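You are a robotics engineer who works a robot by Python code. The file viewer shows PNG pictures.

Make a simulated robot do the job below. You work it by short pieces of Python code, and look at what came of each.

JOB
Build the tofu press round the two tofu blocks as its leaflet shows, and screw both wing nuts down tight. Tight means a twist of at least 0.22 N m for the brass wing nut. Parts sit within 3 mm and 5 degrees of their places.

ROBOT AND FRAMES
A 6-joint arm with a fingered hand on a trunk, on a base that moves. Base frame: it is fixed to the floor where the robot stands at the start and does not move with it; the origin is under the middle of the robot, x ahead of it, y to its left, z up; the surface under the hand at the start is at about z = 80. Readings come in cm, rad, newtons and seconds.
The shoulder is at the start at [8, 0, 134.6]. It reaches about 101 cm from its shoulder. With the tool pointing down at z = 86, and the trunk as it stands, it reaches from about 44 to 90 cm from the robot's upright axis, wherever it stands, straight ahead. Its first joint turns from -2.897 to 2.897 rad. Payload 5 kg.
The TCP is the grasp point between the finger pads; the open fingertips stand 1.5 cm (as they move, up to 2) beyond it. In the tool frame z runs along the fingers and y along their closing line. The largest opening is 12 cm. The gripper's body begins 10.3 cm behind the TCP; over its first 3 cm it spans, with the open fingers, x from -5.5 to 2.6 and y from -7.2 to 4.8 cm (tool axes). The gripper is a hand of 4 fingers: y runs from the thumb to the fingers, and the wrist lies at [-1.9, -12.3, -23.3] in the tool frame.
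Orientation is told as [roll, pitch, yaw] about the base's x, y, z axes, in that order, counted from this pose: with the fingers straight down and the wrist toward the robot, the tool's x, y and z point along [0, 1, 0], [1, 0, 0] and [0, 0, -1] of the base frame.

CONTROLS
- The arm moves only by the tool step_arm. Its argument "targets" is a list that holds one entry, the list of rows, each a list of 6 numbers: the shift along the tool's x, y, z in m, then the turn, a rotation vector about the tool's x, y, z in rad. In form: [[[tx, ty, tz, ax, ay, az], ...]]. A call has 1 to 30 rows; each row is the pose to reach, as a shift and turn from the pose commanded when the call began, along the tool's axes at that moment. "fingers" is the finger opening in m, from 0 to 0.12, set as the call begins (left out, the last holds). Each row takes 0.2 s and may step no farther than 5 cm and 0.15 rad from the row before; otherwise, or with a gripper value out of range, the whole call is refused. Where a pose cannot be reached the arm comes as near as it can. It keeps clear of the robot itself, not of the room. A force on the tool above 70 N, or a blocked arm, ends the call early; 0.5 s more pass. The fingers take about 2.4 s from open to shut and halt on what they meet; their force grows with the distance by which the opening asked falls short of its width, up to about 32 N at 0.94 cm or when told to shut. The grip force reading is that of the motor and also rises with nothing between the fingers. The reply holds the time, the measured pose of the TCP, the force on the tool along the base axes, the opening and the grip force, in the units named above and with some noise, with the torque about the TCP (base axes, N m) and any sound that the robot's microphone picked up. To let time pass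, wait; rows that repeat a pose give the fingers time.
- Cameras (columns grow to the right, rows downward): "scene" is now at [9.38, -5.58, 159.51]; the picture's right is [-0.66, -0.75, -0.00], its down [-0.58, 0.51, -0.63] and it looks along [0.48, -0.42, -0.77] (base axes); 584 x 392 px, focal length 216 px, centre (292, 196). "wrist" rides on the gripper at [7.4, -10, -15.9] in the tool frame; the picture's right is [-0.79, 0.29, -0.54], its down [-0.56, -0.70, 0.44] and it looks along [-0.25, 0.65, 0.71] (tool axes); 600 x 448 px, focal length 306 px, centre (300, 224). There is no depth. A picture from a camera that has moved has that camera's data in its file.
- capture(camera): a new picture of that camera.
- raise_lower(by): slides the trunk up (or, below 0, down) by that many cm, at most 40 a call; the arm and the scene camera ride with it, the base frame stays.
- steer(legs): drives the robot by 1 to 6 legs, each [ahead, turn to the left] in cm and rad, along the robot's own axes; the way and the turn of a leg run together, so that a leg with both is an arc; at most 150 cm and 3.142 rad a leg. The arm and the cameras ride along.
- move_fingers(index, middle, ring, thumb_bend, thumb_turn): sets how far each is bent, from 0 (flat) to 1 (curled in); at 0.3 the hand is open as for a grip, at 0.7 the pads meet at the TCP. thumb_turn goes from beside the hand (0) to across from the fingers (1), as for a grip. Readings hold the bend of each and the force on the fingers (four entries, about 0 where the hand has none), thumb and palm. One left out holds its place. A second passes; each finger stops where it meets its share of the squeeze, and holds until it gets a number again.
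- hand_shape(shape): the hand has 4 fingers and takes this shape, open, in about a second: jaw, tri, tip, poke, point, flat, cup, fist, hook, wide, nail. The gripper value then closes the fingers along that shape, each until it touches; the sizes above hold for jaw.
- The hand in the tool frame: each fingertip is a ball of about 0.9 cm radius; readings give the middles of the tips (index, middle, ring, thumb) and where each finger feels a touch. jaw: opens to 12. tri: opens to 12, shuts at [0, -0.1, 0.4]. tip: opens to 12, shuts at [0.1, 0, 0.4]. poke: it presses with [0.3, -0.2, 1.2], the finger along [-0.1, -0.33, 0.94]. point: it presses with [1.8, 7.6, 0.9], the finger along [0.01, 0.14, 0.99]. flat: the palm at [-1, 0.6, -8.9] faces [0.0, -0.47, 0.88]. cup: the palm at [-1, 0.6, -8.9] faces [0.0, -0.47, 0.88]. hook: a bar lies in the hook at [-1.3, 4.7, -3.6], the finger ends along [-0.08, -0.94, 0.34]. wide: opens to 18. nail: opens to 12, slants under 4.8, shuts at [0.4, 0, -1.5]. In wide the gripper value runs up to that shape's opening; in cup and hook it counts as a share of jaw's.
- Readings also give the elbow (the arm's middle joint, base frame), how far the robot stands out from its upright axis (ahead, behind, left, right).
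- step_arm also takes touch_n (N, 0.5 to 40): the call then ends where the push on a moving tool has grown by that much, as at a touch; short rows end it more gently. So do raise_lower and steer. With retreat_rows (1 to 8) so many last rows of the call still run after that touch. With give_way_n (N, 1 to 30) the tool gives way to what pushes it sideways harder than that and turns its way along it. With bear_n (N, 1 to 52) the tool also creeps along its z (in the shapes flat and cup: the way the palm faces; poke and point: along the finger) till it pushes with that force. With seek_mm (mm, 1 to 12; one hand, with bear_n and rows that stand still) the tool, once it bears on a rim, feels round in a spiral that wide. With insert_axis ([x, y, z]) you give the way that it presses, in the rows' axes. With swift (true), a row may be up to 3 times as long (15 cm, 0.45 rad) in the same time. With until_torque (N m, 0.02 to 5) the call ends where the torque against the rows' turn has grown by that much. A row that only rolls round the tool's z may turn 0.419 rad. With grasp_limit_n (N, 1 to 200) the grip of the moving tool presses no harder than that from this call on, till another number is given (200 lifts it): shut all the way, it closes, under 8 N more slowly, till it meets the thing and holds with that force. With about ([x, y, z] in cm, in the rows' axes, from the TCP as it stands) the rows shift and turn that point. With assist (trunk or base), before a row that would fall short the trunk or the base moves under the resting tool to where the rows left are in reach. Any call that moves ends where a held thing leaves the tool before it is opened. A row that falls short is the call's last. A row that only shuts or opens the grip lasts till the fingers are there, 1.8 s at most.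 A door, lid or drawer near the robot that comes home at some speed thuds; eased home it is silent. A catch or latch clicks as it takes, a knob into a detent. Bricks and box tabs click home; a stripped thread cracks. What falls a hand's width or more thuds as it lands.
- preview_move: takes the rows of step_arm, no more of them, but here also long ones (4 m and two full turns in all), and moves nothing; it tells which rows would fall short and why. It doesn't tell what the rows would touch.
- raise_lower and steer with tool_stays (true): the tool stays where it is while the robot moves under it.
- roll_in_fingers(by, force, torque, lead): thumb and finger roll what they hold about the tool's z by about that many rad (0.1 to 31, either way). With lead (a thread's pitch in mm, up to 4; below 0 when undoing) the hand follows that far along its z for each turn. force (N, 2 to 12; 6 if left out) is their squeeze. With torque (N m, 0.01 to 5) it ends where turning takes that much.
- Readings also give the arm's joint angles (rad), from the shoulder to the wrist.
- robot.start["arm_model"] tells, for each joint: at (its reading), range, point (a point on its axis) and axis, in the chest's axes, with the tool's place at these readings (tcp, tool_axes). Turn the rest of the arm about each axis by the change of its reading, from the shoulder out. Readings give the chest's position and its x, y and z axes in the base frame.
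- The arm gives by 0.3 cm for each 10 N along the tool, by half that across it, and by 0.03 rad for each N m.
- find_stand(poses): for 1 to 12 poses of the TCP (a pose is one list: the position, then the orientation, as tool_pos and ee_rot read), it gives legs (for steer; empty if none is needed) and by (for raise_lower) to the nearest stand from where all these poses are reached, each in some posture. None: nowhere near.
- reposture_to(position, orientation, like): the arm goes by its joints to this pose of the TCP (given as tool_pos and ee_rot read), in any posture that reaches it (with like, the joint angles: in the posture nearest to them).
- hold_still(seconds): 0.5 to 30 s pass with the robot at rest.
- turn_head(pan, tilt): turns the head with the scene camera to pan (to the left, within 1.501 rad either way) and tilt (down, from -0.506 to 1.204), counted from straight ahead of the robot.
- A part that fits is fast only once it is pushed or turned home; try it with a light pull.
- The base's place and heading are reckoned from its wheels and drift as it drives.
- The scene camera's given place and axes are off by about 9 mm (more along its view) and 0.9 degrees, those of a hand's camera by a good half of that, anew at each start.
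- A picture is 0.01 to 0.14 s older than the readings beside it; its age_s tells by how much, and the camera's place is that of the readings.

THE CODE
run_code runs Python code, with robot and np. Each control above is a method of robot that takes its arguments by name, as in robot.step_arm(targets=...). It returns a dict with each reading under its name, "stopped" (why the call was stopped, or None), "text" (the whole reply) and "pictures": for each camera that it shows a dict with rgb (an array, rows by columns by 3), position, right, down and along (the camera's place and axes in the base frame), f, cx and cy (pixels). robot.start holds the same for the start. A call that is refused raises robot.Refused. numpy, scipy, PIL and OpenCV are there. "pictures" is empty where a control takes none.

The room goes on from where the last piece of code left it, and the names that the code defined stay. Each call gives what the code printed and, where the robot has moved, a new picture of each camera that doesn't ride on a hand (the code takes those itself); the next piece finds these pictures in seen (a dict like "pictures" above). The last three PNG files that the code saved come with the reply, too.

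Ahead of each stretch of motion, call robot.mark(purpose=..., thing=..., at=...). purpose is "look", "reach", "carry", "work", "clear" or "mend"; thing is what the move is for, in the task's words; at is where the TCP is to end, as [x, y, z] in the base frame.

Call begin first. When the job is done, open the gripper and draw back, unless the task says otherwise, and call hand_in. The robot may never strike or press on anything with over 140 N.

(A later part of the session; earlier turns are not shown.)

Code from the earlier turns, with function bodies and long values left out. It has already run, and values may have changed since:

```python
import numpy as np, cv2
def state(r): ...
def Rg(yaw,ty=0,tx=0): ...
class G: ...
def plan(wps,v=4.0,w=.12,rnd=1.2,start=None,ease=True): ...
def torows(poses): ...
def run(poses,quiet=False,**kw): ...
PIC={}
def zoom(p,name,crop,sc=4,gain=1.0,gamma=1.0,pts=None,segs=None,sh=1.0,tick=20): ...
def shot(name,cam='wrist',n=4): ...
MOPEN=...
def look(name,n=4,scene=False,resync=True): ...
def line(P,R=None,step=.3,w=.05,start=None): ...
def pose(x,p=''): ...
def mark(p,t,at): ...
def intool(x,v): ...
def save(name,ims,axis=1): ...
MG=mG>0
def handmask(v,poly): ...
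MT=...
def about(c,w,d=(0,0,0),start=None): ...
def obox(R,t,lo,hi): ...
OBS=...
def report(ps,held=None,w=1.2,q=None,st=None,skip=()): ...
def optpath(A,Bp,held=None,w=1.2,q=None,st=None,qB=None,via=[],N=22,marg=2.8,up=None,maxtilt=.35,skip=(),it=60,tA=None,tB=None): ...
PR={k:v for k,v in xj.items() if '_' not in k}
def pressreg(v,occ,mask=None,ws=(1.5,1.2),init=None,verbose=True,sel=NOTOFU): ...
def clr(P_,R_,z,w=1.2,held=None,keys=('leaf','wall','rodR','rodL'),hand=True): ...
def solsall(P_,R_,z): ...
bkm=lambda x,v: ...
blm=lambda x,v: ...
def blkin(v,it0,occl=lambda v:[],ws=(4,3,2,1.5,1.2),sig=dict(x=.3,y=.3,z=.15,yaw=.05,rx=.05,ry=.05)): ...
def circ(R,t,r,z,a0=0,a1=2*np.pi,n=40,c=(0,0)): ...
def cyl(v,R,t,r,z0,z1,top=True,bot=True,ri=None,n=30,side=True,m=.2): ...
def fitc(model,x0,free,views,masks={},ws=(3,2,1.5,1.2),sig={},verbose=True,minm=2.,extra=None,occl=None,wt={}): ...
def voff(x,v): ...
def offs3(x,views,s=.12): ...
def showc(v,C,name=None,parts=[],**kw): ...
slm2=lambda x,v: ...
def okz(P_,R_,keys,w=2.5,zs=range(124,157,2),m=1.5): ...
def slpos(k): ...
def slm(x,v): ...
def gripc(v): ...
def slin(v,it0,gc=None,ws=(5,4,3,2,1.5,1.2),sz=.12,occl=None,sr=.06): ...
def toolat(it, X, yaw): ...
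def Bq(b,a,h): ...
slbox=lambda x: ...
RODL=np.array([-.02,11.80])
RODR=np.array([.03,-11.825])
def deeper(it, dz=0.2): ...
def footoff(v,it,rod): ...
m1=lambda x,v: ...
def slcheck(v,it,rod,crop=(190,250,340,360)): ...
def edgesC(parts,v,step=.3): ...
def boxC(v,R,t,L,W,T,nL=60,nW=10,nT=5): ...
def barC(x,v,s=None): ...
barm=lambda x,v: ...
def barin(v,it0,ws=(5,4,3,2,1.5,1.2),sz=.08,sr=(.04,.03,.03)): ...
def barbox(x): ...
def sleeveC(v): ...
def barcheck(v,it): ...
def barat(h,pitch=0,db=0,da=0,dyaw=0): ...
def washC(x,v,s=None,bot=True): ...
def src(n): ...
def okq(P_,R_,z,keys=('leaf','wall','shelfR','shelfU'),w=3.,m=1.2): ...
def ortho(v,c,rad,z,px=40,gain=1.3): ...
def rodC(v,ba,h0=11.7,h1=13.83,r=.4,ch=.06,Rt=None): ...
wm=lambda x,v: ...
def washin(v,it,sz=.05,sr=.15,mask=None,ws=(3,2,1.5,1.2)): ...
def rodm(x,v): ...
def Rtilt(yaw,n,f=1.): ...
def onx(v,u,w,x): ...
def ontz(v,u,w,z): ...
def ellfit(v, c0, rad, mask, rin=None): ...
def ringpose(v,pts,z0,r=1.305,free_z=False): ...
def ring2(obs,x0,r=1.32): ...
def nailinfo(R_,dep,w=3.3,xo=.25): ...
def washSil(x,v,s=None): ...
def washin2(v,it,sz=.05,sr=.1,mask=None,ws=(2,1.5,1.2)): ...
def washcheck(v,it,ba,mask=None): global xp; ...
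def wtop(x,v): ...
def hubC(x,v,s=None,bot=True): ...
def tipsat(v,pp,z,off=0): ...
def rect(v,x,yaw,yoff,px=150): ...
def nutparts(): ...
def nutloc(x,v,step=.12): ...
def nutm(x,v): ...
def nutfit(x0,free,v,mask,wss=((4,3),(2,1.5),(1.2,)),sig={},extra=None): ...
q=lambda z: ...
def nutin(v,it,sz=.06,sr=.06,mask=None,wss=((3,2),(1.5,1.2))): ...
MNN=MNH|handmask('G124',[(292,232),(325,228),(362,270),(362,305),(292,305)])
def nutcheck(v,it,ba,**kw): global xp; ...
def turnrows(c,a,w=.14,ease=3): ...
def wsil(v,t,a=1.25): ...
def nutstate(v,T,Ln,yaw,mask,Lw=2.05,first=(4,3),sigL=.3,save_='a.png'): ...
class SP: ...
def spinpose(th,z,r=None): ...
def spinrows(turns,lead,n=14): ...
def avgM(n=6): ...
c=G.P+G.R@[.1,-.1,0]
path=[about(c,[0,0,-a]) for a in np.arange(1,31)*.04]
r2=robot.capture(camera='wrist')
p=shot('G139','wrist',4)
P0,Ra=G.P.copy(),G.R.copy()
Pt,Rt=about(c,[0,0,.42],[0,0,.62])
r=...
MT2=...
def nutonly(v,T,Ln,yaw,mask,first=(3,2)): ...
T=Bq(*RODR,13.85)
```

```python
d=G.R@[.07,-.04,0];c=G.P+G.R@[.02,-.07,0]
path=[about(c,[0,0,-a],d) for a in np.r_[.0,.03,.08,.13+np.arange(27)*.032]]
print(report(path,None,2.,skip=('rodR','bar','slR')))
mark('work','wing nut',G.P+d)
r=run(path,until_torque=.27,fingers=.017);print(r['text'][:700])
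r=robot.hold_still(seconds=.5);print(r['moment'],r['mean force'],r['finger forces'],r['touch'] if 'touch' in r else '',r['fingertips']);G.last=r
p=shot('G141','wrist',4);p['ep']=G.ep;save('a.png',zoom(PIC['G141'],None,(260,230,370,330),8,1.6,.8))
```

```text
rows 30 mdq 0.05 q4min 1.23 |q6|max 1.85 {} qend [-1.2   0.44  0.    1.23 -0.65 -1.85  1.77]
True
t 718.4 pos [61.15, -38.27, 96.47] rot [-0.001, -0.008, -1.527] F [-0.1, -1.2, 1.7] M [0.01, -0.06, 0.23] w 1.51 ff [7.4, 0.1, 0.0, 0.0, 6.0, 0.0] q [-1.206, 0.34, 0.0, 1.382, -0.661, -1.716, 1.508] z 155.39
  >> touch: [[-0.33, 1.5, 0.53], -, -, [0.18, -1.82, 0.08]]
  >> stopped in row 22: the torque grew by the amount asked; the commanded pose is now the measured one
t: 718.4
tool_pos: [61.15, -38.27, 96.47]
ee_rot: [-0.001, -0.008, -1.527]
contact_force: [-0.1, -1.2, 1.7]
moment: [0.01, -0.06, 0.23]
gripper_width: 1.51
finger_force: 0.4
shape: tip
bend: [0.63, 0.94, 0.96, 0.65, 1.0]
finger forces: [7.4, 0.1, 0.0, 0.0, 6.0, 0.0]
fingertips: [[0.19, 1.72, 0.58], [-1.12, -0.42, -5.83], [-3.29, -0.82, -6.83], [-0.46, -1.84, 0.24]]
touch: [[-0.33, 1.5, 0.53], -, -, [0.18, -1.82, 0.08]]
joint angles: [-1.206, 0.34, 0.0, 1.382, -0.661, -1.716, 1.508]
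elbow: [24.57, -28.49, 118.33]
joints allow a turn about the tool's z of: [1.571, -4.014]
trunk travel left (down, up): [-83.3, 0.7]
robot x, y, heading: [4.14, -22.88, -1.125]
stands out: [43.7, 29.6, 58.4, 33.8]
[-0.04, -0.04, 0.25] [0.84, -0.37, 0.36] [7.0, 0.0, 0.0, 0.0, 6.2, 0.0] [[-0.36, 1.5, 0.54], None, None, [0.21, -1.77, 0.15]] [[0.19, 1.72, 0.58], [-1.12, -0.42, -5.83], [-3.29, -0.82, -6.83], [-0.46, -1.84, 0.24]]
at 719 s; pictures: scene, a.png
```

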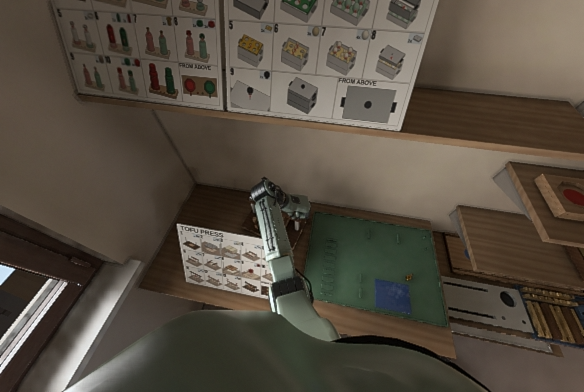

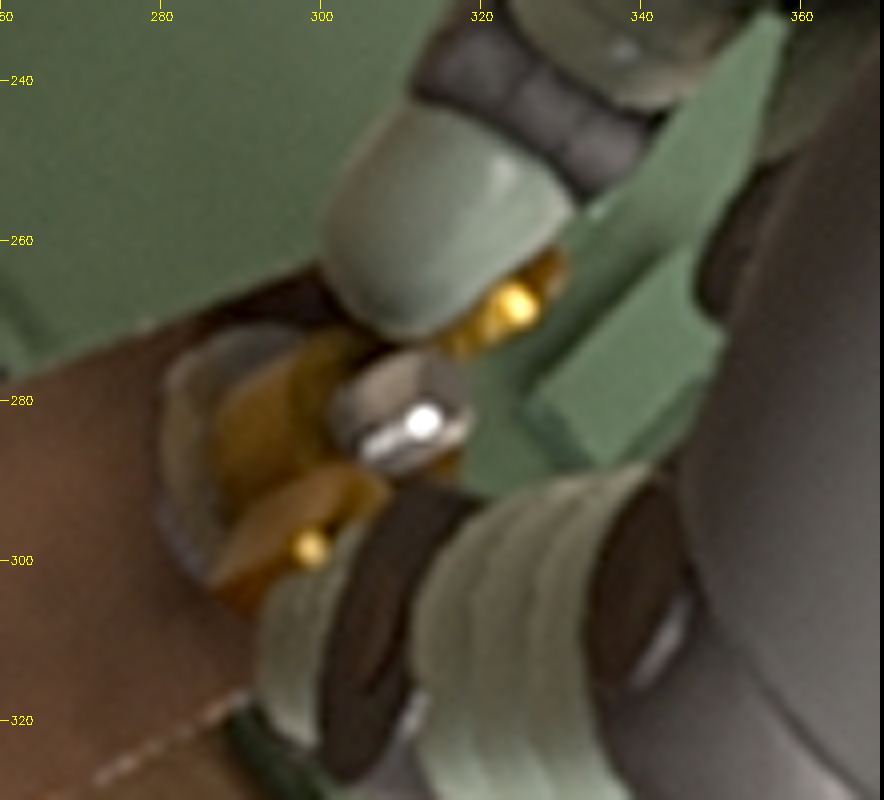

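```python
MT3=handmask('G141',[(290,325),(292,304),(303,295),(308,288),(320,290),(342,286),(346,270),(400,200),(420,380),(300,380)])|handmask('G141',[(299,258),(310,238),(340,238),(328,260),(318,269),(312,274),(303,271)])
G.reg=pose(PR);xn2=nutonly('G141',Bq(*RODR,13.85),2.07,1.25,MT3)
print(G.P,G.R,G.last['tool_pos'])
```

```text
x=61.007(0.038) y=-38.496(0.073) yaw=1.308(0.031) {'G141': (54, 0.19)}
axis in tool [-0.08 -0.04  1.96]
[ 61.15 -38.27  96.47] [[ 1.    0.04 -0.  ]
 [ 0.04 -1.   -0.01]
 [-0.    0.01 -1.  ]] [61.16, -38.26, 96.47]
at 719 s; pictures: a.png
```

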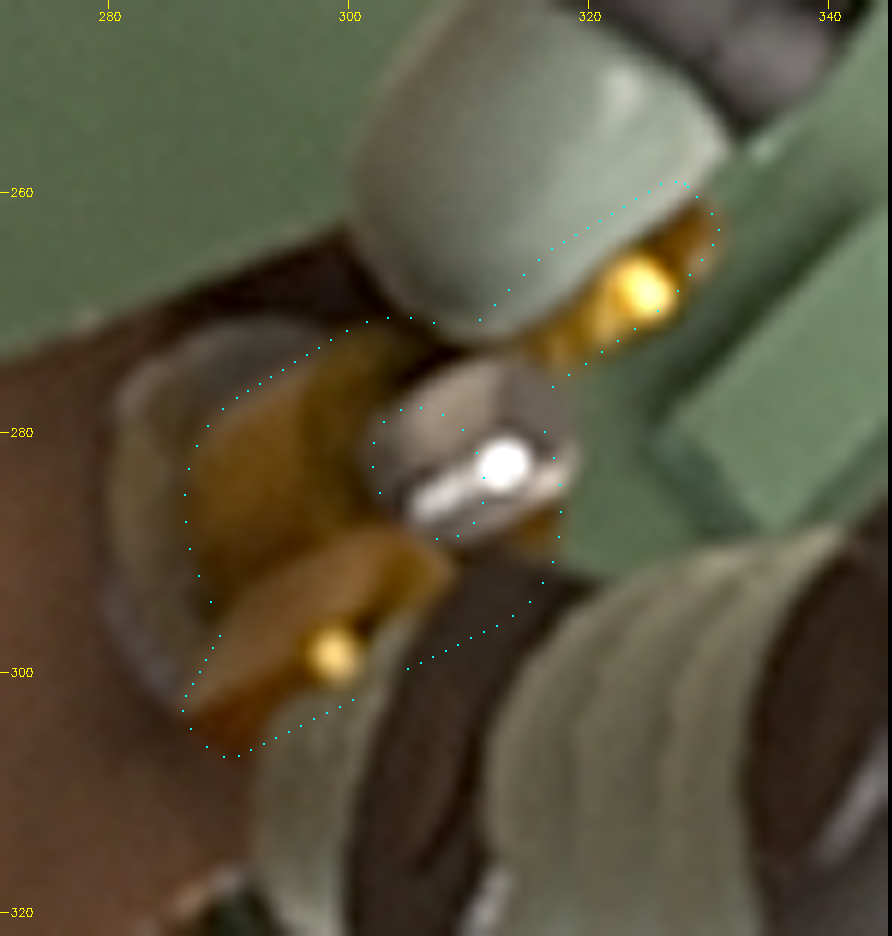

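```python
c=G.P+G.R@[-.06,-.05,0]
path=[about(c,[0,0,-a]) for a in np.arange(1,16)*.03]
r=run(path,until_torque=.12);print(r['text'][:700])
def Mz(n=4):
    o=[]
    for i in range(n): G.last=robot.hold_still(seconds=.5);o.append(G.last['moment'][2])
    r=G.last;print('Mz',o,np.mean(o).round(3),r['mean force'],r['finger forces'],r.get('touch'))
Mz(2)
p=shot('G142','wrist',4);p['ep']=G.ep;xn3=nutonly('G142',Bq(*RODR,13.85),2.07,.95,MT3)
```

```text
t 721.9 pos [61.36, -38.46, 96.52] rot [0.004, -0.013, -1.723] F [1.0, -0.6, 2.1] M [-0.02, -0.03, 0.26] w 1.53 ff [8.3, 0.0, 0.0, 0.0, 7.5, 0.1] q [-1.208, 0.407, 0.0, 1.278, -0.658, -1.803, 1.691] z 155.39
  >> touch: [[-0.4, 1.59, 0.51], -, -, [0.11, -1.87, 0.18]]
  >> stopped in row 8: the torque grew by the amount asked; the commanded pose is now the measured one
t: 721.9
tool_pos: [61.36, -38.46, 96.52]
ee_rot: [0.004, -0.013, -1.723]
contact_force: [1.0, -0.6, 2.1]
moment: [-0.02, -0.03, 0.26]
gripper_width: 1.53
finger_force: 0.4
shape: tip
bend: [0.63, 0.94, 0.96, 0.65, 1.0]
finger forces: [8.3, 0.0, 0.0, 0.0, 7.5, 0.1]
fingertips: [[0.3, 1.79, 0.46], [-1.12, -0.42, -5.83], [-3.27, -0.84, -6.66], [-0.65, -1.89, 0.25]]
touch: [[-0.4, 1.59, 0.51], -, -, [0.11, -1.87, 0.18]]
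joint angles: [-1.208, 0.407, 0.0, 1.278, -0.658, -1.803, 1.691]
elbow: [27.28, -28.46, 119.67]
joints allow a turn about the tool's z of: [1.222, -4.189]
trunk travel left (down, up): [-83.3, 0.7]
robot x, y, heading: [4.14, -22.88, -1.125]
stands out: [43.7, 29.6, 59.7, 33.8]

Mz [0.28, 0.26] 0.27 [-0.16, -0.36, 0.35] [8.1, 0.0, 0.0, 0.0, 7.9, 0.0] [[-0.44, 1.65, 0.49], None, None, [0.06, -1.87, 0.1]]
x=61.074(0.052) y=-38.292(0.059) yaw=0.995(0.025) {'G142': (50, 0.22)}
axis in tool [-0.05 -0.25  2.04]
at 723 s; pictures: scene, a.png
```

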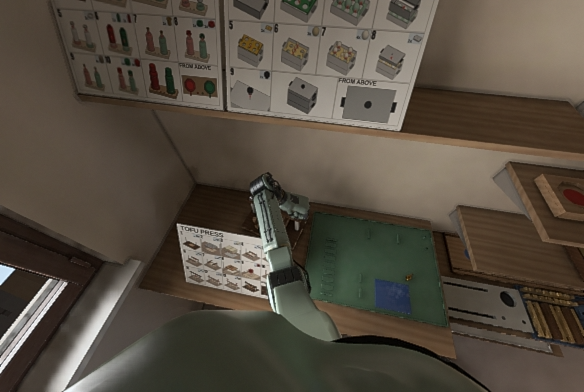

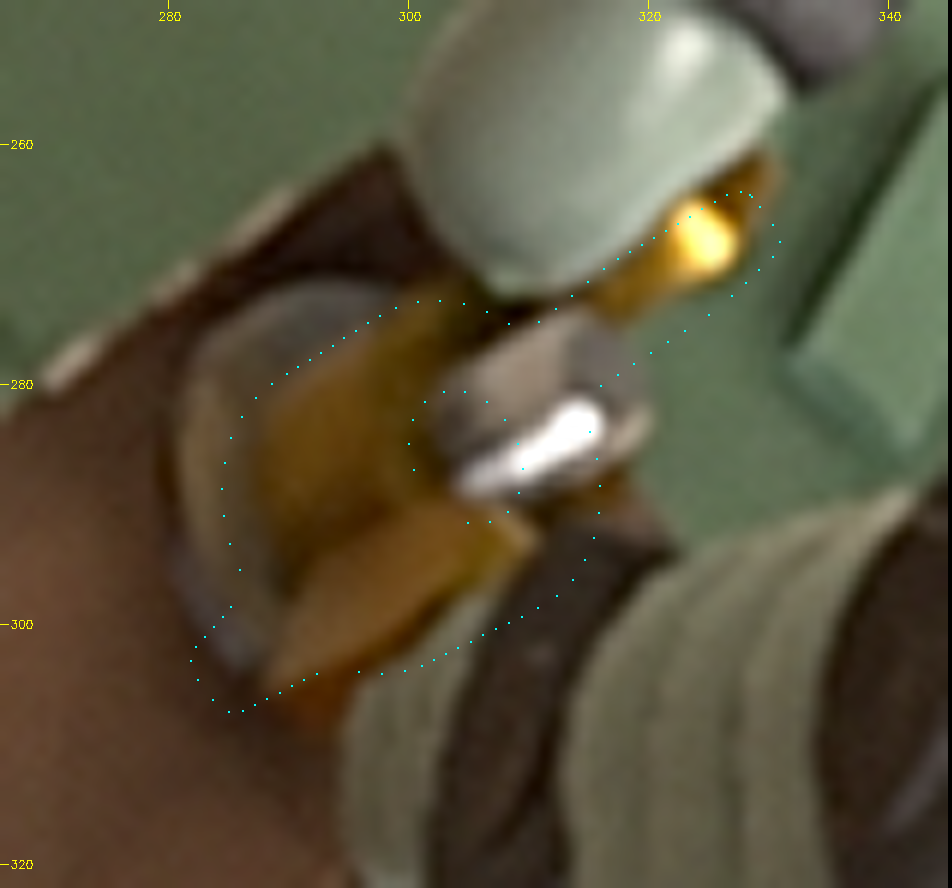

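```python
c=G.P+G.R@[-.12,-.05,0]
path=[about(c,[0,0,-a]) for a in np.arange(1,8)*.03]
r=run(path,until_torque=.2);print(r['text'][:640])
Mz(2)
p=shot('G143','wrist',4);p['ep']=G.ep;xn3=nutonly('G143',Bq(*RODR,13.85),2.07,1.03,MT3,first=(2,1.5))
```

```text
t 725.2 pos [61.2, -38.42, 96.34] rot [0.009, -0.014, -1.925] F [4.0, -2.3, 0.4] M [-0.01, -0.07, 0.44] w 1.53 ff [14.6, 0.0, 0.1, 0.1, 10.2, 0.1] q [-1.201, 0.476, 0.0, 1.166, -0.63, -1.881, 1.88] z 155.46
  >> touch: [[-0.23, 1.65, 0.55], -, -, [-0.1, -1.97, -0.05]]
t: 725.2
tool_pos: [61.2, -38.42, 96.34]
ee_rot: [0.009, -0.014, -1.925]
contact_force: [4.0, -2.3, 0.4]
moment: [-0.01, -0.07, 0.44]
gripper_width: 1.53
finger_force: 0.1
shape: tip
bend: [0.64, 0.94, 0.96, 0.65, 1.0]
finger forces: [14.6, 0.0, 0.1, 0.1, 10.2, 0.1]
fingertips: [[0.3, 1.79, 0.46], [-1.12, -0.42, -5.83], [-3.27, -0.84, -6.66], [-0.97, -2.0, 0.36]]
touch: [[-0.23, 1.65, 0.55], -, -, [-0.1, -1.97, -0.05]]
joint angles: [-1.201, 0.476, 0.0, 1.166, -0.63, -1.881, 1.88]
elbow: [29.55, -28.61, 121.15]
joints allow a turn about the tool's z of: [1.047, -4.363]
trunk travel left (down, up): [-83.3, 0.7]
robot x, y, heading: 
Mz [0.45, 0.46] 0.455 [4.46, -1.97, 0.41] [14.5, 0.1, 0.0, 0.0, 10.2, 0.0] [[-0.33, 1.59, 0.62], None, None, [-0.1, -2.03, -0.05]]
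x=61.040(0.050) y=-38.425(0.064) yaw=1.020(0.036) {'G143': (55, 0.34)}
axis in tool [-0.22 -0.08  1.98]
at 726 s; pictures: scene, a.png
```

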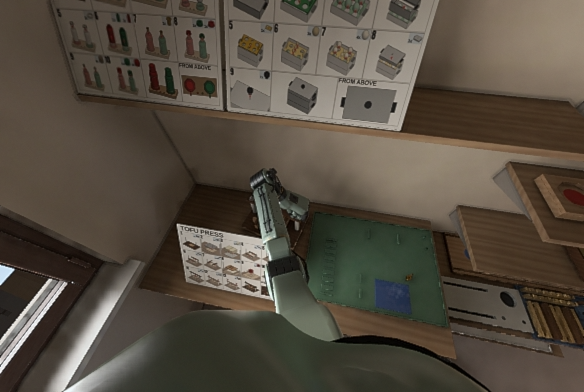

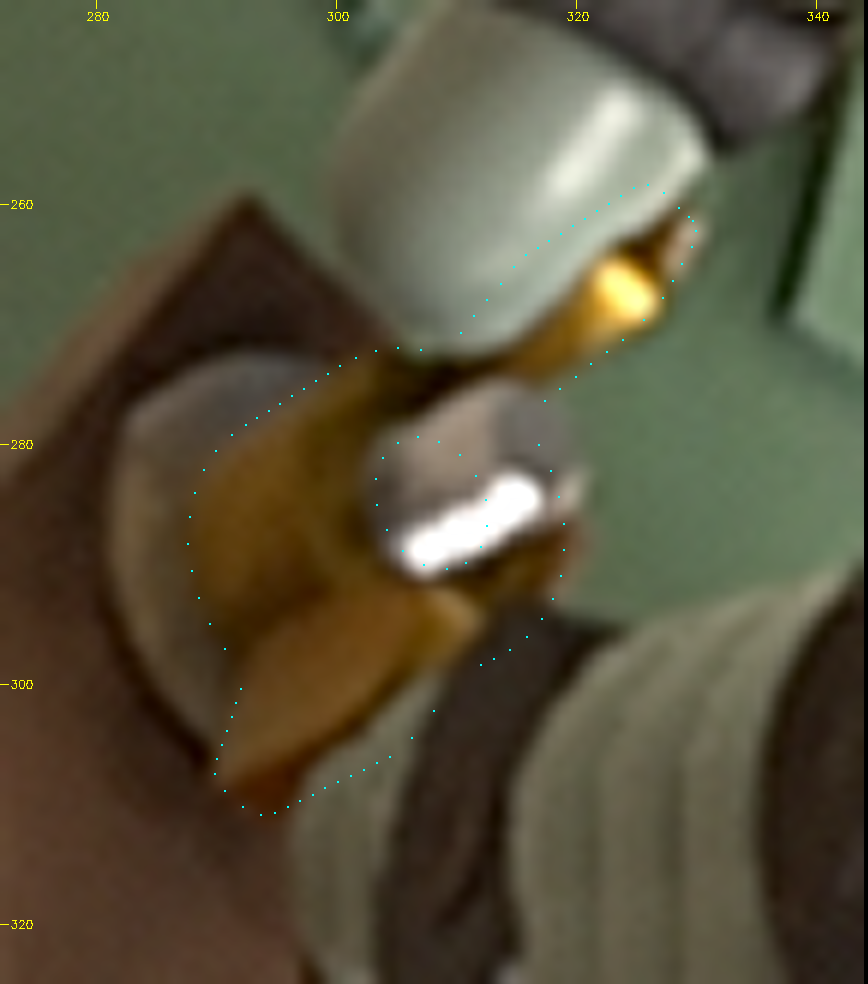

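```python
for t in G.log[-8:]+[G.last['text']]:
    print([l for l in t.split('\n') if any(k in l.lower() for k in('sound','heard','crack','click','thud','micro'))])
P0,Ra=G.P.copy(),G.R.copy()
mark('clear','wing nut',P0+[0,0,3.6])
path=[about(c,[0,0,a],[0,0,z],start=(P0,Ra)) for a,z in((.1,0),(.24,0),(.38,.05),(.5,.4),(.6,1.3),(.68,2.5),(.72,3.4),(.72,3.6))]
print(report(path,None,2.,skip=('rodR','bar','slR')))
r=run(path[:8],fingers=.022)
look('G144');save('b.png',zoom(PIC['G144'],None,(200,200,380,360),6,1.6,.8))
ns4=nutstate('G144',Bq(*RODR,13.85),2.08,1.02,MG|MT2,first=(3,2))
```

```text
[]
[]
[]
[]
[]
[]
[]
[]
[]
rows 8 mdq 0.13 q4min 1.21 |q6|max 1.85 {} qend [-1.19  0.25  0.    1.61 -0.63 -1.63  1.16]
True
t 728.9 pos [61.17, -38.29, 100.09] rot [0.002, -0.008, -1.219] F [0.3, -0.5, 0.0] M [-0.02, -0.01, 0.02] w 2.12 ff [0.0, 0.0, 0.1, 0.1, 0.0, 0.1] q [-1.185, 0.257, 0.0, 1.613, -0.621, -1.637, 1.164] z 155.37
G144 cam [ 61.11 -38.42 100.15] [0.0014, -0.0041, -1.2218] read [61.15, -38.3, 100.09] [0.002, -0.008, -1.221] w 2.12 tips [[0.14, 1.96, 0.54], [-1.09, -0.42, -5.61], [-3.32, -0.78, -6.62], [-0.01, -2.08, 0.42]] ff [0.1, 0.1, 0.1, 0.0, 0.1, 0.0] meanF [0.21, 0.24, -0.14] M [0.0, -0.04, 0.02]
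x=61.052(0.052) y=-38.422(0.067) Ln=2.046(0.149) yaw=1.002(0.048) Lw=2.063(0.093) {'G144': (85, 0.38)}
at 729 s; pictures: scene, b.png, a.png
```

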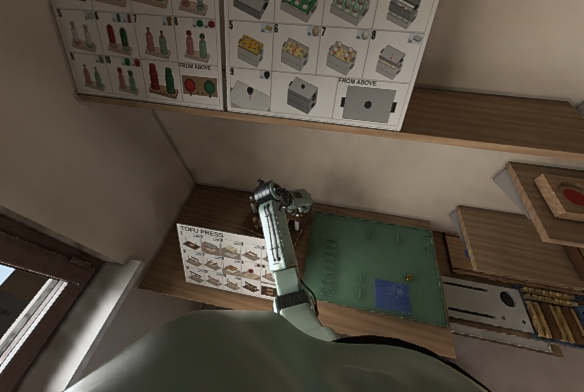

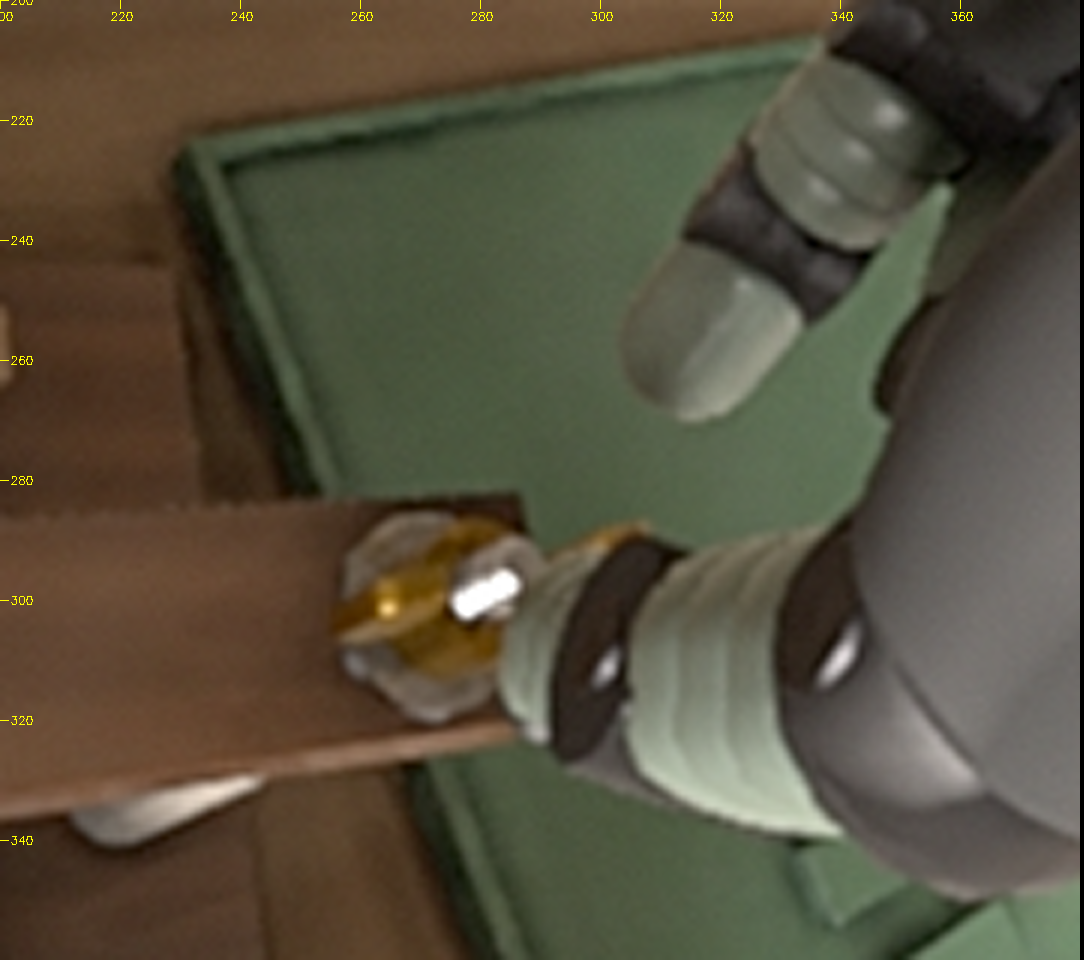

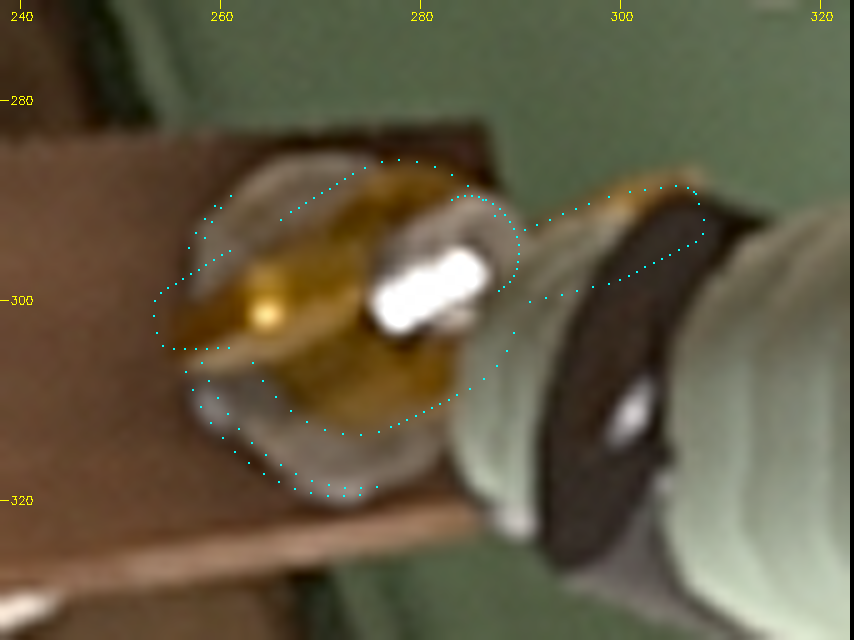

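```python
OBS['nutR']=obox(np.eye(3),Bq(*RODR,11.6),[-2.1,-2.1,0],[2.1,2.1,2.5])
for v in ('G69','G96','G70'):
    xq=nutfit(dict(x=29.93,y=-81.45,z=80.86,yaw=-1.02,rx=0.,ry=0.),['x','y','yaw'],v,MOPEN if v!='G96' else handmask('G96',[(337,300),(350,270),(400,270),(400,330),(330,330)]))
N2=np.array([xq['x'],xq['y'],80.86]);st=state(G.last)[1]
for z in (155.4,153,151):
    print(z,'n2',[round(y,2) for y in np.arange(-.3,.8,.1) if okq(N2+[0,0,1.45],Rg(y),z) is not None][-1:],
      [(round(y,2),)+tuple((lambda c:(c[0][0],c[0][1],c[2][3],c[2][5]) if c else (None,))(clr(Bq(*RODL,13.7),Rg(y),z,2.,keys=('leaf','wall')))) for y in (-1.4,-1.25,-1.1,0,1.0,1.15,1.3,1.4)])
```

```text
x=29.879(0.030) y=-81.474(0.039) yaw=-1.102(0.016) {'G69': (105, 0.16)}
x=29.920(0.028) y=-81.490(0.047) yaw=-1.103(0.023) {'G96': (106, 0.19)}
x=29.807(0.031) y=-81.440(0.040) yaw=-1.104(0.017) {'G70': (104, 0.21)}
155.4 n2 [np.float64(0.1)] [(-1.4, None), (-1.25, 11.5, 8.0, np.float64(0.48), np.float64(-1.4)), (-1.1, 9.8, 7.8, np.float64(0.71), np.float64(-1.39)), (0, 6.5, 6.8, np.float64(1.2), np.float64(-1.02)), (1.0, 9.6, 6.8, np.float64(0.82), np.float64(-1.18)), (1.15, 11.5, 5.2, np.float64(0.67), np.float64(-1.21)), (1.3, 15.0, 3.4, np.float64(0.4), np.float64(-1.2)), (1.4, None)]
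153 n2 [np.float64(0.3)] [(-1.4, None), (-1.25, 9.9, 8.0, np.float64(0.65), np.float64(-1.49)), (-1.1, 8.5, 7.8, np.float64(0.82), np.float64(-1.46)), (0, 5.3, 6.8, np.float64(1.27), np.float64(-1.09)), (1.0, 7.7, 6.8, np.float64(0.92), np.float64(-1.25)), (1.15, 9.4, 5.2, np.float64(0.79), np.float64(-1.29)), (1.3, 11.8, 3.4, np.float64(0.6), np.float64(-1.31)), (1.4, 14.6, 2.2, np.float64(0.4), np.float64(-1.29))]
151 n2 [np.float64(0.4)] [(-1.4, 10.5, 8.3, np.float64(0.54), np.float64(-1.56)), (-1.25, 8.5, 8.0, np.float64(0.75), np.float64(-1.56)), (-1.1, 7.3, 7.8, np.float64(0.89), np.float64(-1.52)), (0, 4.3, 6.8, np.float64(1.33), np.float64(-1.15)), (1.0, 6.2, 6.8, np.float64(0.99), np.float64(-1.3)), (1.15, 7.8, 5.2, np.float64(0.87), np.float64(-1.34)), (1.3, 10.0, 3.4, np.float64(0.71), np.float64(-1.37)), (1.4, 11.9, 2.2, np.float64(0.57), np.float64(-1.38))]
at 729 s; pictures: none, as the robot has not moved
```

```python
N2=np.array([29.87,-81.47,80.86]);Rn2=Rg(-.05)
Pg=N2-Rn2@[.06,-.07,1.45];HB=(Pg+[0,0,3.1],Rn2);print(solsall(Pg,Rn2,st[3]))
ps=optpath((G.P,G.R),HB,None,2.6,N=18,marg=2.6,skip=('desk',))
path=plan(ps[1:],v=4.2,w=.12,rnd=1.2)
ok=report(path,None,2.6);print(ok);print(np.round([p[0] for p in path],1))
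pv=robot.preview_move(targets=[torows(path+[(Pg,Rn2)])])['text'];print(pv[:200])
if ok and pv.startswith('every row'):
    mark('reach','wing nut',Pg);r=run(path,fingers=.028,grasp_limit_n=5);look('G145');save('a.png',zoom(PIC['G145'],None,(220,210,380,360),7,1.5,.8))
```

```text
[[0.26, 0.52, 0.0, 0.66, 0.71, -1.12, -1.63]]
opt cost 32.1 pen 0.11
rows 16 mdq 0.21 q4min 0.87 |q6|max 1.63 {'desk': '2.6(row15,hand7)', 'rodR': '2.4(row0,hand0)', 'nutR': '1.9(row0,hand6)'} qend [ 0.26  0.46  0.    0.87  0.67 -1.23 -1.53]
True
[[ 60.6 -39.1 100.2]
 [ 59.2 -41.2 100.2]
 [ 57.  -44.4  99.9]
 [ 54.7 -47.8  99.4]
 [ 52.4 -51.2  98.6]
 [ 50.2 -54.4  97.6]
 [ 48.  -57.6  96.4]
 [ 45.8 -60.8  95.1]
 [ 43.5 -64.   93.7]
 [ 41.2 -67.1  92.3]
 [ 39.  -70.2  90.9]
 [ 36.6 -73.3  89.4]
 [ 34.3 -76.3  87.9]
 [ 32.  -79.1  86.6]
 [ 30.4 -80.9  85.7]
 [ 29.9 -81.5  85.4]]
every row is in reach
fingertips at the last pose, as now bent (base frame): [[32.1, -81.6, 81.9], [29.6, -82.6, 88.0], [29.1, -84.8, 89.0], [28.0, -81.5, 82.0]]
t 733.1 pos [30.11, -81.55, 85.39] rot [-0.005, -0.011, -0.047] F [0.2, 0.3, -0.3] M [0.04, -0.01, -0.03] w 2.6 ff [0.0, 0.1, 0.0, 0.1, 0.0, 0.1] q [0.257, 0.459, 0.0, 0.864, 0.679, -1.227, -1.541] z 155.37
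G145 cam [ 30.18 -81.49  85.45] [-0.0067, -0.0056, -0.0475] read [30.14, -81.54, 85.38] [-0.005, -0.009, -0.047] w 2.6 tips [[0.1, 2.26, 0.44], [-1.09, -0.42, -5.61], [-3.32, -0.78, -6.62], [0.05, -2.47, 0.46]] ff [0.0, 0.0, 0.0, 0.0, 0.0, 0.0] meanF [-0.1, 0.41, 0.12] M [-0.05, 0.03, 0.04]
at 734 s; pictures: scene, a.png
```

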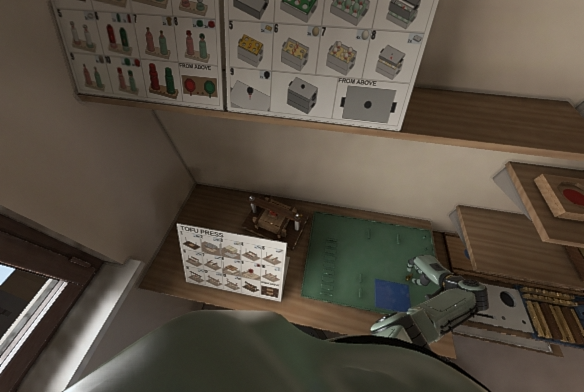

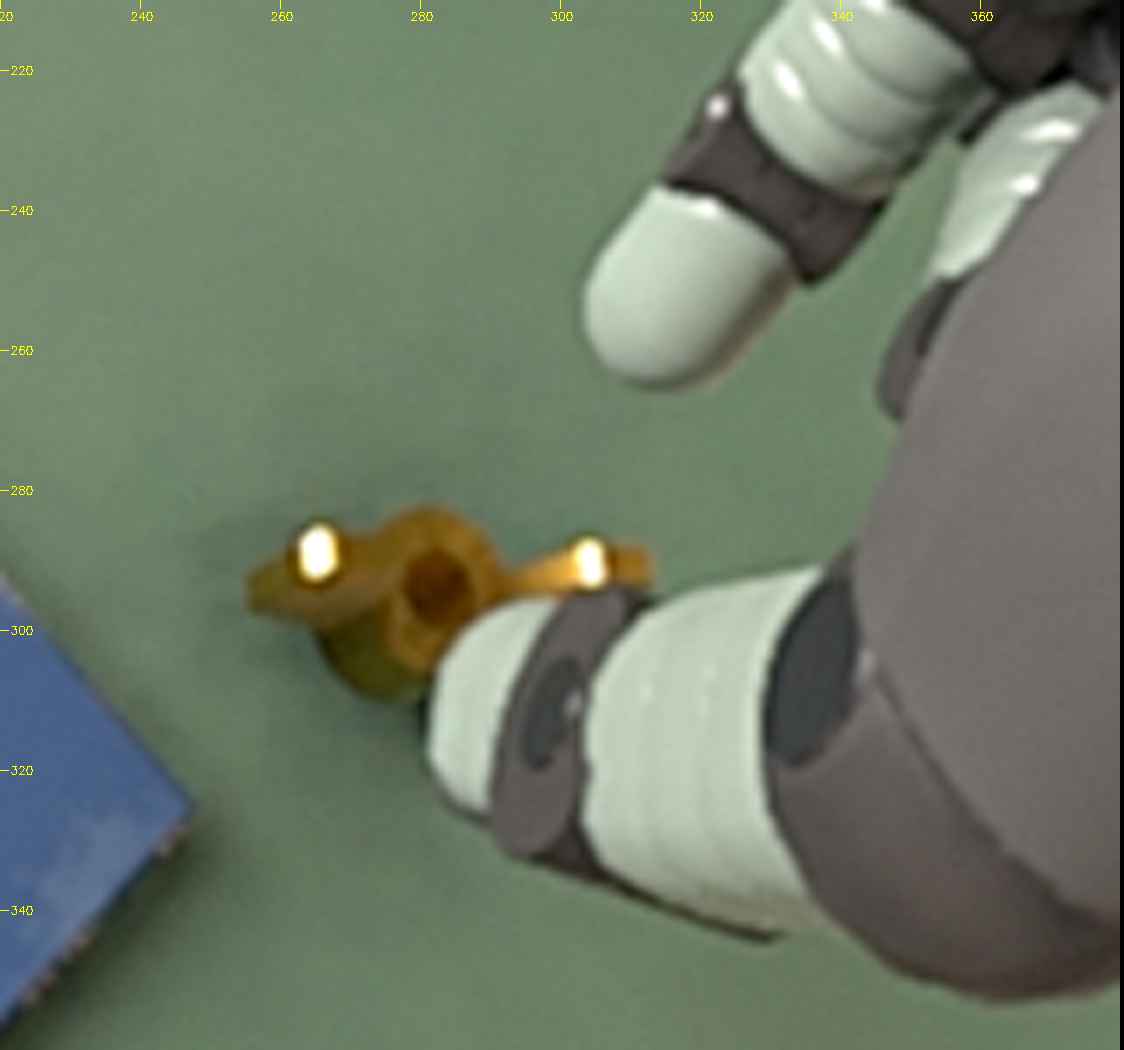

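```python
M145=handmask('G145',[(278,325),(280,305),(287,297),(296,293),(310,292),(316,294),(340,288),(346,270),(400,200),(420,380),(300,380)])
xn=nutfit(dict(x=29.87,y=-81.47,z=80.86,yaw=-1.1,rx=0.,ry=0.),['x','y','yaw'],'G145',M145)
P,R=PIC['G145']['tool'];cn=pose(xn)[1];print('in tool',(cn-P)@R)
save('b.png',showc('G145',nutm(xn,'G145'),sc=10))
Pg=cn-Rn2@[.07,-.09,1.45]
r=run([(Pg+[0,0,z],Rn2) for z in(2.5,1.8,1.1,.6,.35,.2,.1,0,-.1,-.2,-.3)],touch_n=2.);print(r['text'][:460])
look('G146')
M146=M145|handmask('G146',[(302,255),(312,236),(340,236),(328,262),(316,267),(306,264)])
xn=nutfit(xn,['x','y','yaw'],'G146',M146);P,R=PIC['G146']['tool'];print('in tool',(pose(xn)[1]-P)@R)
save('a.png',showc('G146',nutm(xn,'G146'),sc=12))
```

```text
x=29.976(0.035) y=-81.296(0.044) yaw=-1.106(0.020) {'G145': (75, 0.28)}
in tool [ 0.21 -0.24  4.59]
t 736.2 pos [29.91, -81.45, 82.23] rot [0.0, -0.001, -0.048] F [-0.2, 0.2, 0.9] M [0.04, -0.04, -0.02] w 2.7 ff [0.6, 0.0, 0.0, 0.0, 0.1, 0.0] q [0.255, 0.52, 0.0, 0.667, 0.707, -1.127, -1.627] z 155.37
  >> touch: [[0.38, 2.44, 1.67], -, -, -]
  >> stopped in row 9: the force on the tool changed by as much as was asked; the commanded pose now lies on the row's line, as far along as the tool got
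t: 736.2
tool_pos: [29.91, -81.45, 82.23]
ee_rot: [0.0, -0.001, -0.048]
contact_force: [-0.2, 0.2, 0.9]
moment: [0.04, -0.04, -0.02]
gripper_width: 2.7
finger_force: 0.2
shape: tip
bend: [0.6, 0.93, 0.95, 0.61, 1.0]
finger forces: [0.6, 0.0, 0.0, 0.0, 0.1, 0.0]
fingertips: [[0.1, 2.26, 0.44], [-1.09, -0.42, -5.61], [-3.32, -0.78, -6.62], [0.05, -2.47, 0.46]]
touch: [[0.38, 2.44, 1.67], -, -, -]
joint angles: [0.255, 0.52, 0.0, 0.667, 0.707, -1.127, -1.627]
G146 cam [ 30.   -81.44  82.31] [0.0032, 0.0003, -0.0459] read [29.91, -81.45, 82.23] [0.0, -0.001, -0.048] w 2.7 tips [[0.1, 2.26, 0.44], [-1.09, -0.42, -5.61], [-3.32, -0.78, -6.62], [0.05, -2.47, 0.46]] ff [0.5, 0.0, 0.1, 0.1, 0.1, 0.0] meanF [0.21, 0.01, 0.37] M [-0.07, -0.05, 0.0]
x=29.881(0.038) y=-81.353(0.041) yaw=-1.104(0.015) {'G146': (84, 0.34)}
in tool [ 0.08 -0.12  1.45]
at 737 s; pictures: scene, b.png, a.png
```

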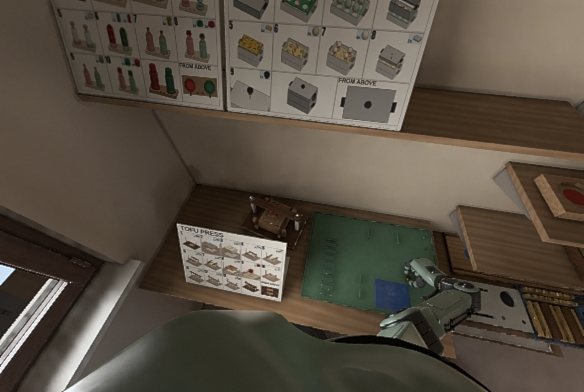

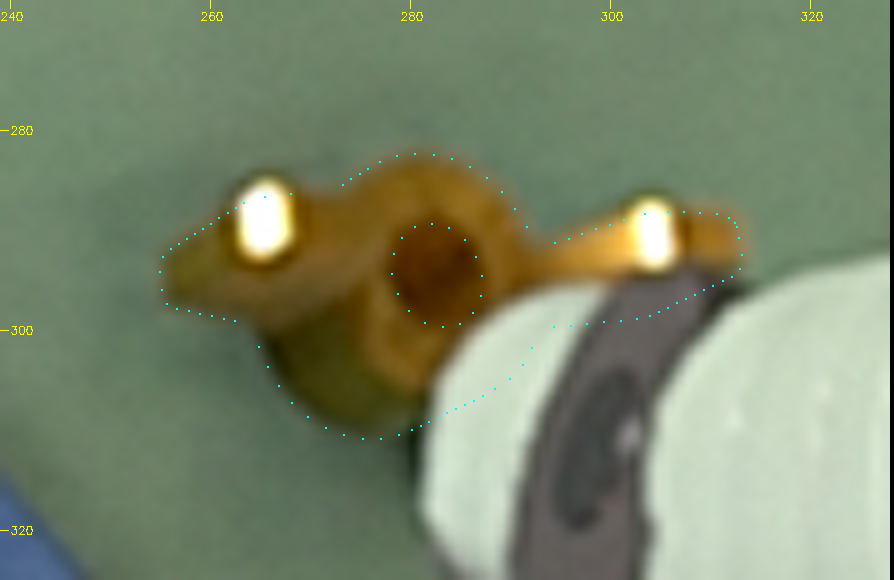

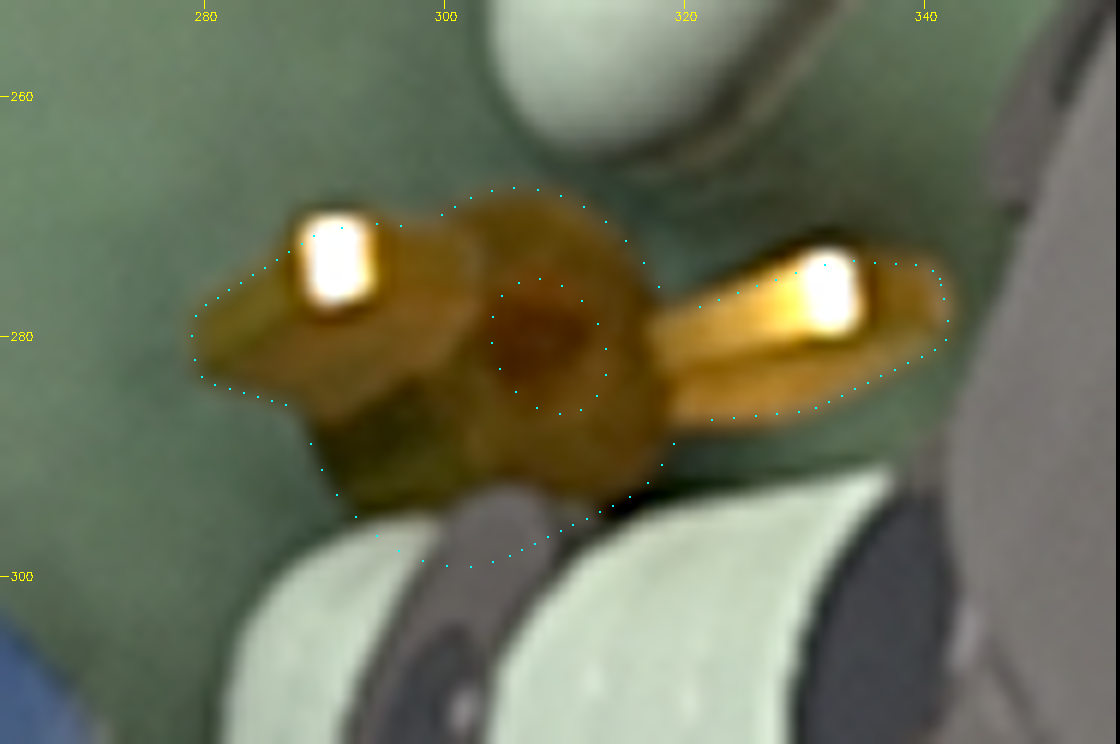

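```python
r=run([(G.P,G.R)]*7,fingers=0.,grasp_limit_n=4.5,bear_n=3);print(r['text'][:480])
p=shot('G147','wrist',4);p['ep']=G.ep
MNT=handmask('G147',[(285,320),(287,296),(294,285),(305,281),(318,281),(340,279),(346,265),(400,200),(420,380),(300,380)])|handmask('G147',[(297,262),(308,243),(338,243),(325,268),(312,274),(301,271)])
xn=nutfit(xn,['x','y','yaw'],'G147',MNT);it=intool(xn,'G147');print(it[1])
save('a.png',showc('G147',nutm(xn,'G147'),crop=(270,240,355,315),sc=12,gain=1.8))
```

```text
t 738.9 pos [29.97, -81.56, 82.33] rot [0.0, -0.001, -0.048] F [-1.0, 0.4, 3.1] M [0.0, -0.06, 0.0] w 1.08 ff [8.4, 0.0, 0.0, 0.0, 5.0, 0.0] q [0.257, 0.525, 0.0, 0.656, 0.709, -1.124, -1.632] z 155.39
  >> mean force: [0.08, 0.37, 3.27]
  >> touch: [[0.36, 1.26, 0.93], -, -, [0.15, -0.78, 0.33]]
t: 738.9
tool_pos: [29.97, -81.56, 82.33]
ee_rot: [0.0, -0.001, -0.048]
contact_force: [-1.0, 0.4, 3.1]
mean force: [0.08, 0.37, 3.27]
moment: [0.0, -0.06, 0.0]
gripper_width: 1.08
finger_force: 4.3
shape: tip
bend: [0.64, 0.99, 1.0, 0.66, 1.0]
finger forces: [8.4, 0.0, 0.0, 0.0, 5.0, 0.0]
fingertips: [[0.23, 1.48, 0.51], [-1.09, -0.34, -6.66], [-3.36, -0.7, -7.44], [-0.07, -1.61, 0.32]]
touch: [[0.36, 1.26, 0.93], -, -, [0.15, -0.78, 0.33]]
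joint angles: [0.257, 0.525, 0.0, 
x=30.001(0.049) y=-81.515(0.050) yaw=-1.074(0.020) {'G147': (46, 0.18)}
[0.12 0.   1.43]
at 739 s; pictures: scene, a.png
```

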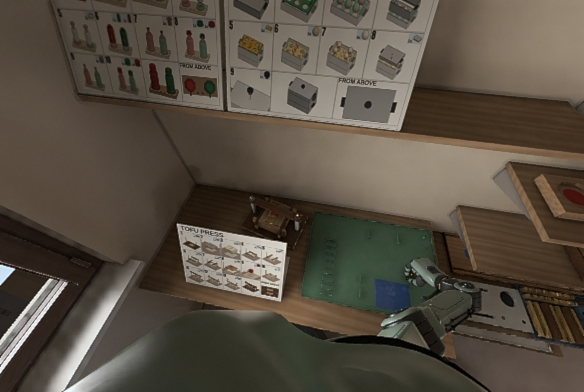

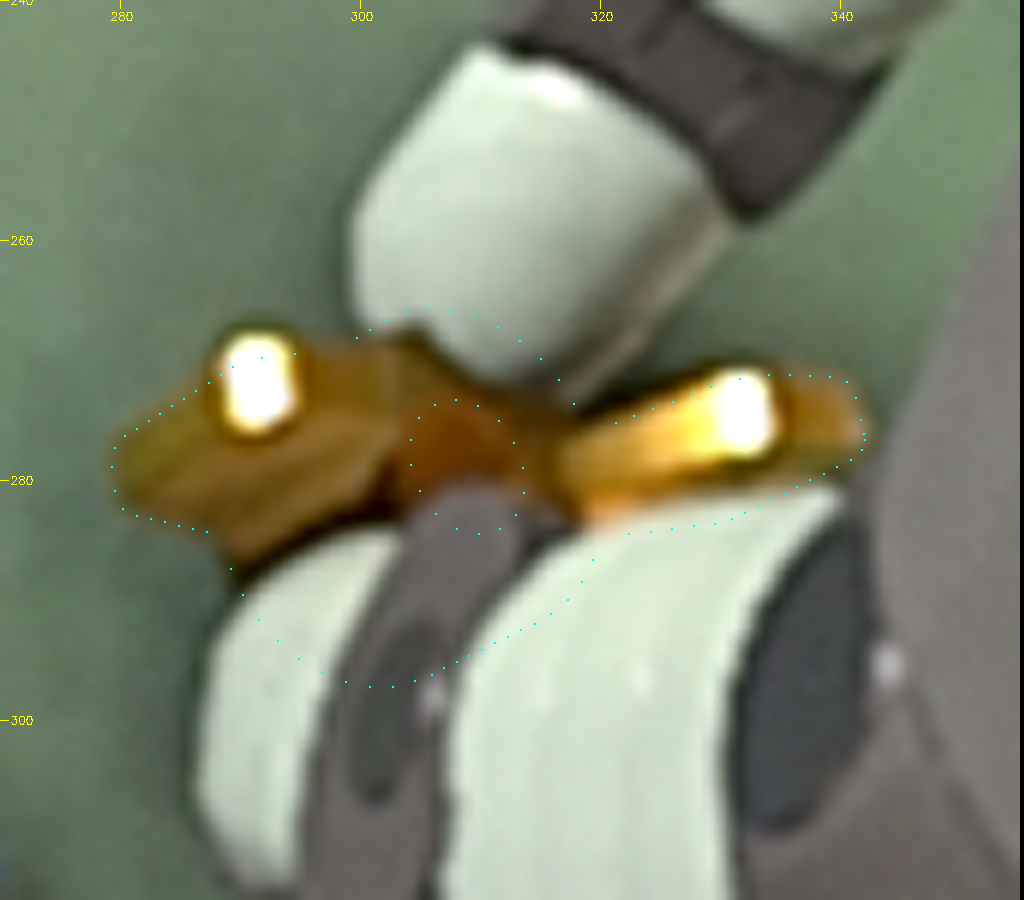

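```python
G.P,G.R=PIC['G147']['tool']
mark('carry','wing nut',G.P+[0,0,3.5])
r=run(line(G.P+[0,0,3.5],None,step=.7));print(r['text'][:520])
look('G148');x,itM=nutin('G148',(it[0],np.array([.1,.03,1.5])),sz=.06,sr=.1,mask=MNT)
save('a.png',showc('G148',nutm(x,'G148'),crop=(270,240,355,315),sc=12,gain=1.8))
```

```text
t 740.3 pos [29.9, -81.32, 85.71] rot [0.0, 0.001, -0.048] F [-0.7, -0.5, -0.5] M [0.0, -0.03, -0.01] w 0.89 ff [4.9, 0.0, 0.0, 0.1, 4.9, 0.0] q [0.255, 0.454, 0.0, 0.885, 0.667, -1.244, -1.52] z 155.39
  >> touch: [[0.1, 0.87, 0.56], -, -, [0.13, -0.78, 0.42]]
t: 740.3
tool_pos: [29.9, -81.32, 85.71]
ee_rot: [0.0, 0.001, -0.048]
contact_force: [-0.7, -0.5, -0.5]
moment: [0.0, -0.03, -0.01]
gripper_width: 0.89
finger_force: 4.6
shape: tip
bend: [0.64, 0.99, 1.0, 0.67, 1.0]
finger forces: [4.9, 0.0, 0.0, 0.1, 4.9, 0.0]
fingertips: [[0.23, 1.59, 0.44], [-1.09, -0.34, -6.66], [-3.36, -0.7, -7.44], [0.16, -1.64, 0.44]]
touch: [[0.1, 0.87, 0.56], -, -, [0.13, -0.78, 0.42]]
joint angles: [0.255, 0.454, 0.0, 0.885, 0.667, -1.244, -1.52]
elbow: [11.5, -51.15, 120.64]
joints allow
G148 cam [ 30.14 -81.25  85.86] [0.0025, 0.001, -0.0462] read [29.9, -81.33, 85.71] [0.0, -0.001, -0.048] w 0.87 tips [[0.23, 1.59, 0.44], [-1.09, -0.34, -6.66], [-3.36, -0.7, -7.44], [0.16, -1.64, 0.44]] ff [5.0, 0.0, 0.0, 0.1, 4.9, 0.0] meanF [-0.2, -0.07, -0.24] M [-0.02, 0.01, 0.02]
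x=30.129(0.098) y=-81.050(0.101) z=84.355(0.059) yaw=-1.135(0.026) rx=-0.011(0.056) ry=0.005(0.054) {'G148': (46, 0.21)}
in hand t [ 0.19 -0.02  1.5 ] axis [ 0.    0.01 -1.  ] wing [-0.89  0.46  0.  ]
at 741 s; pictures: scene, a.png
```

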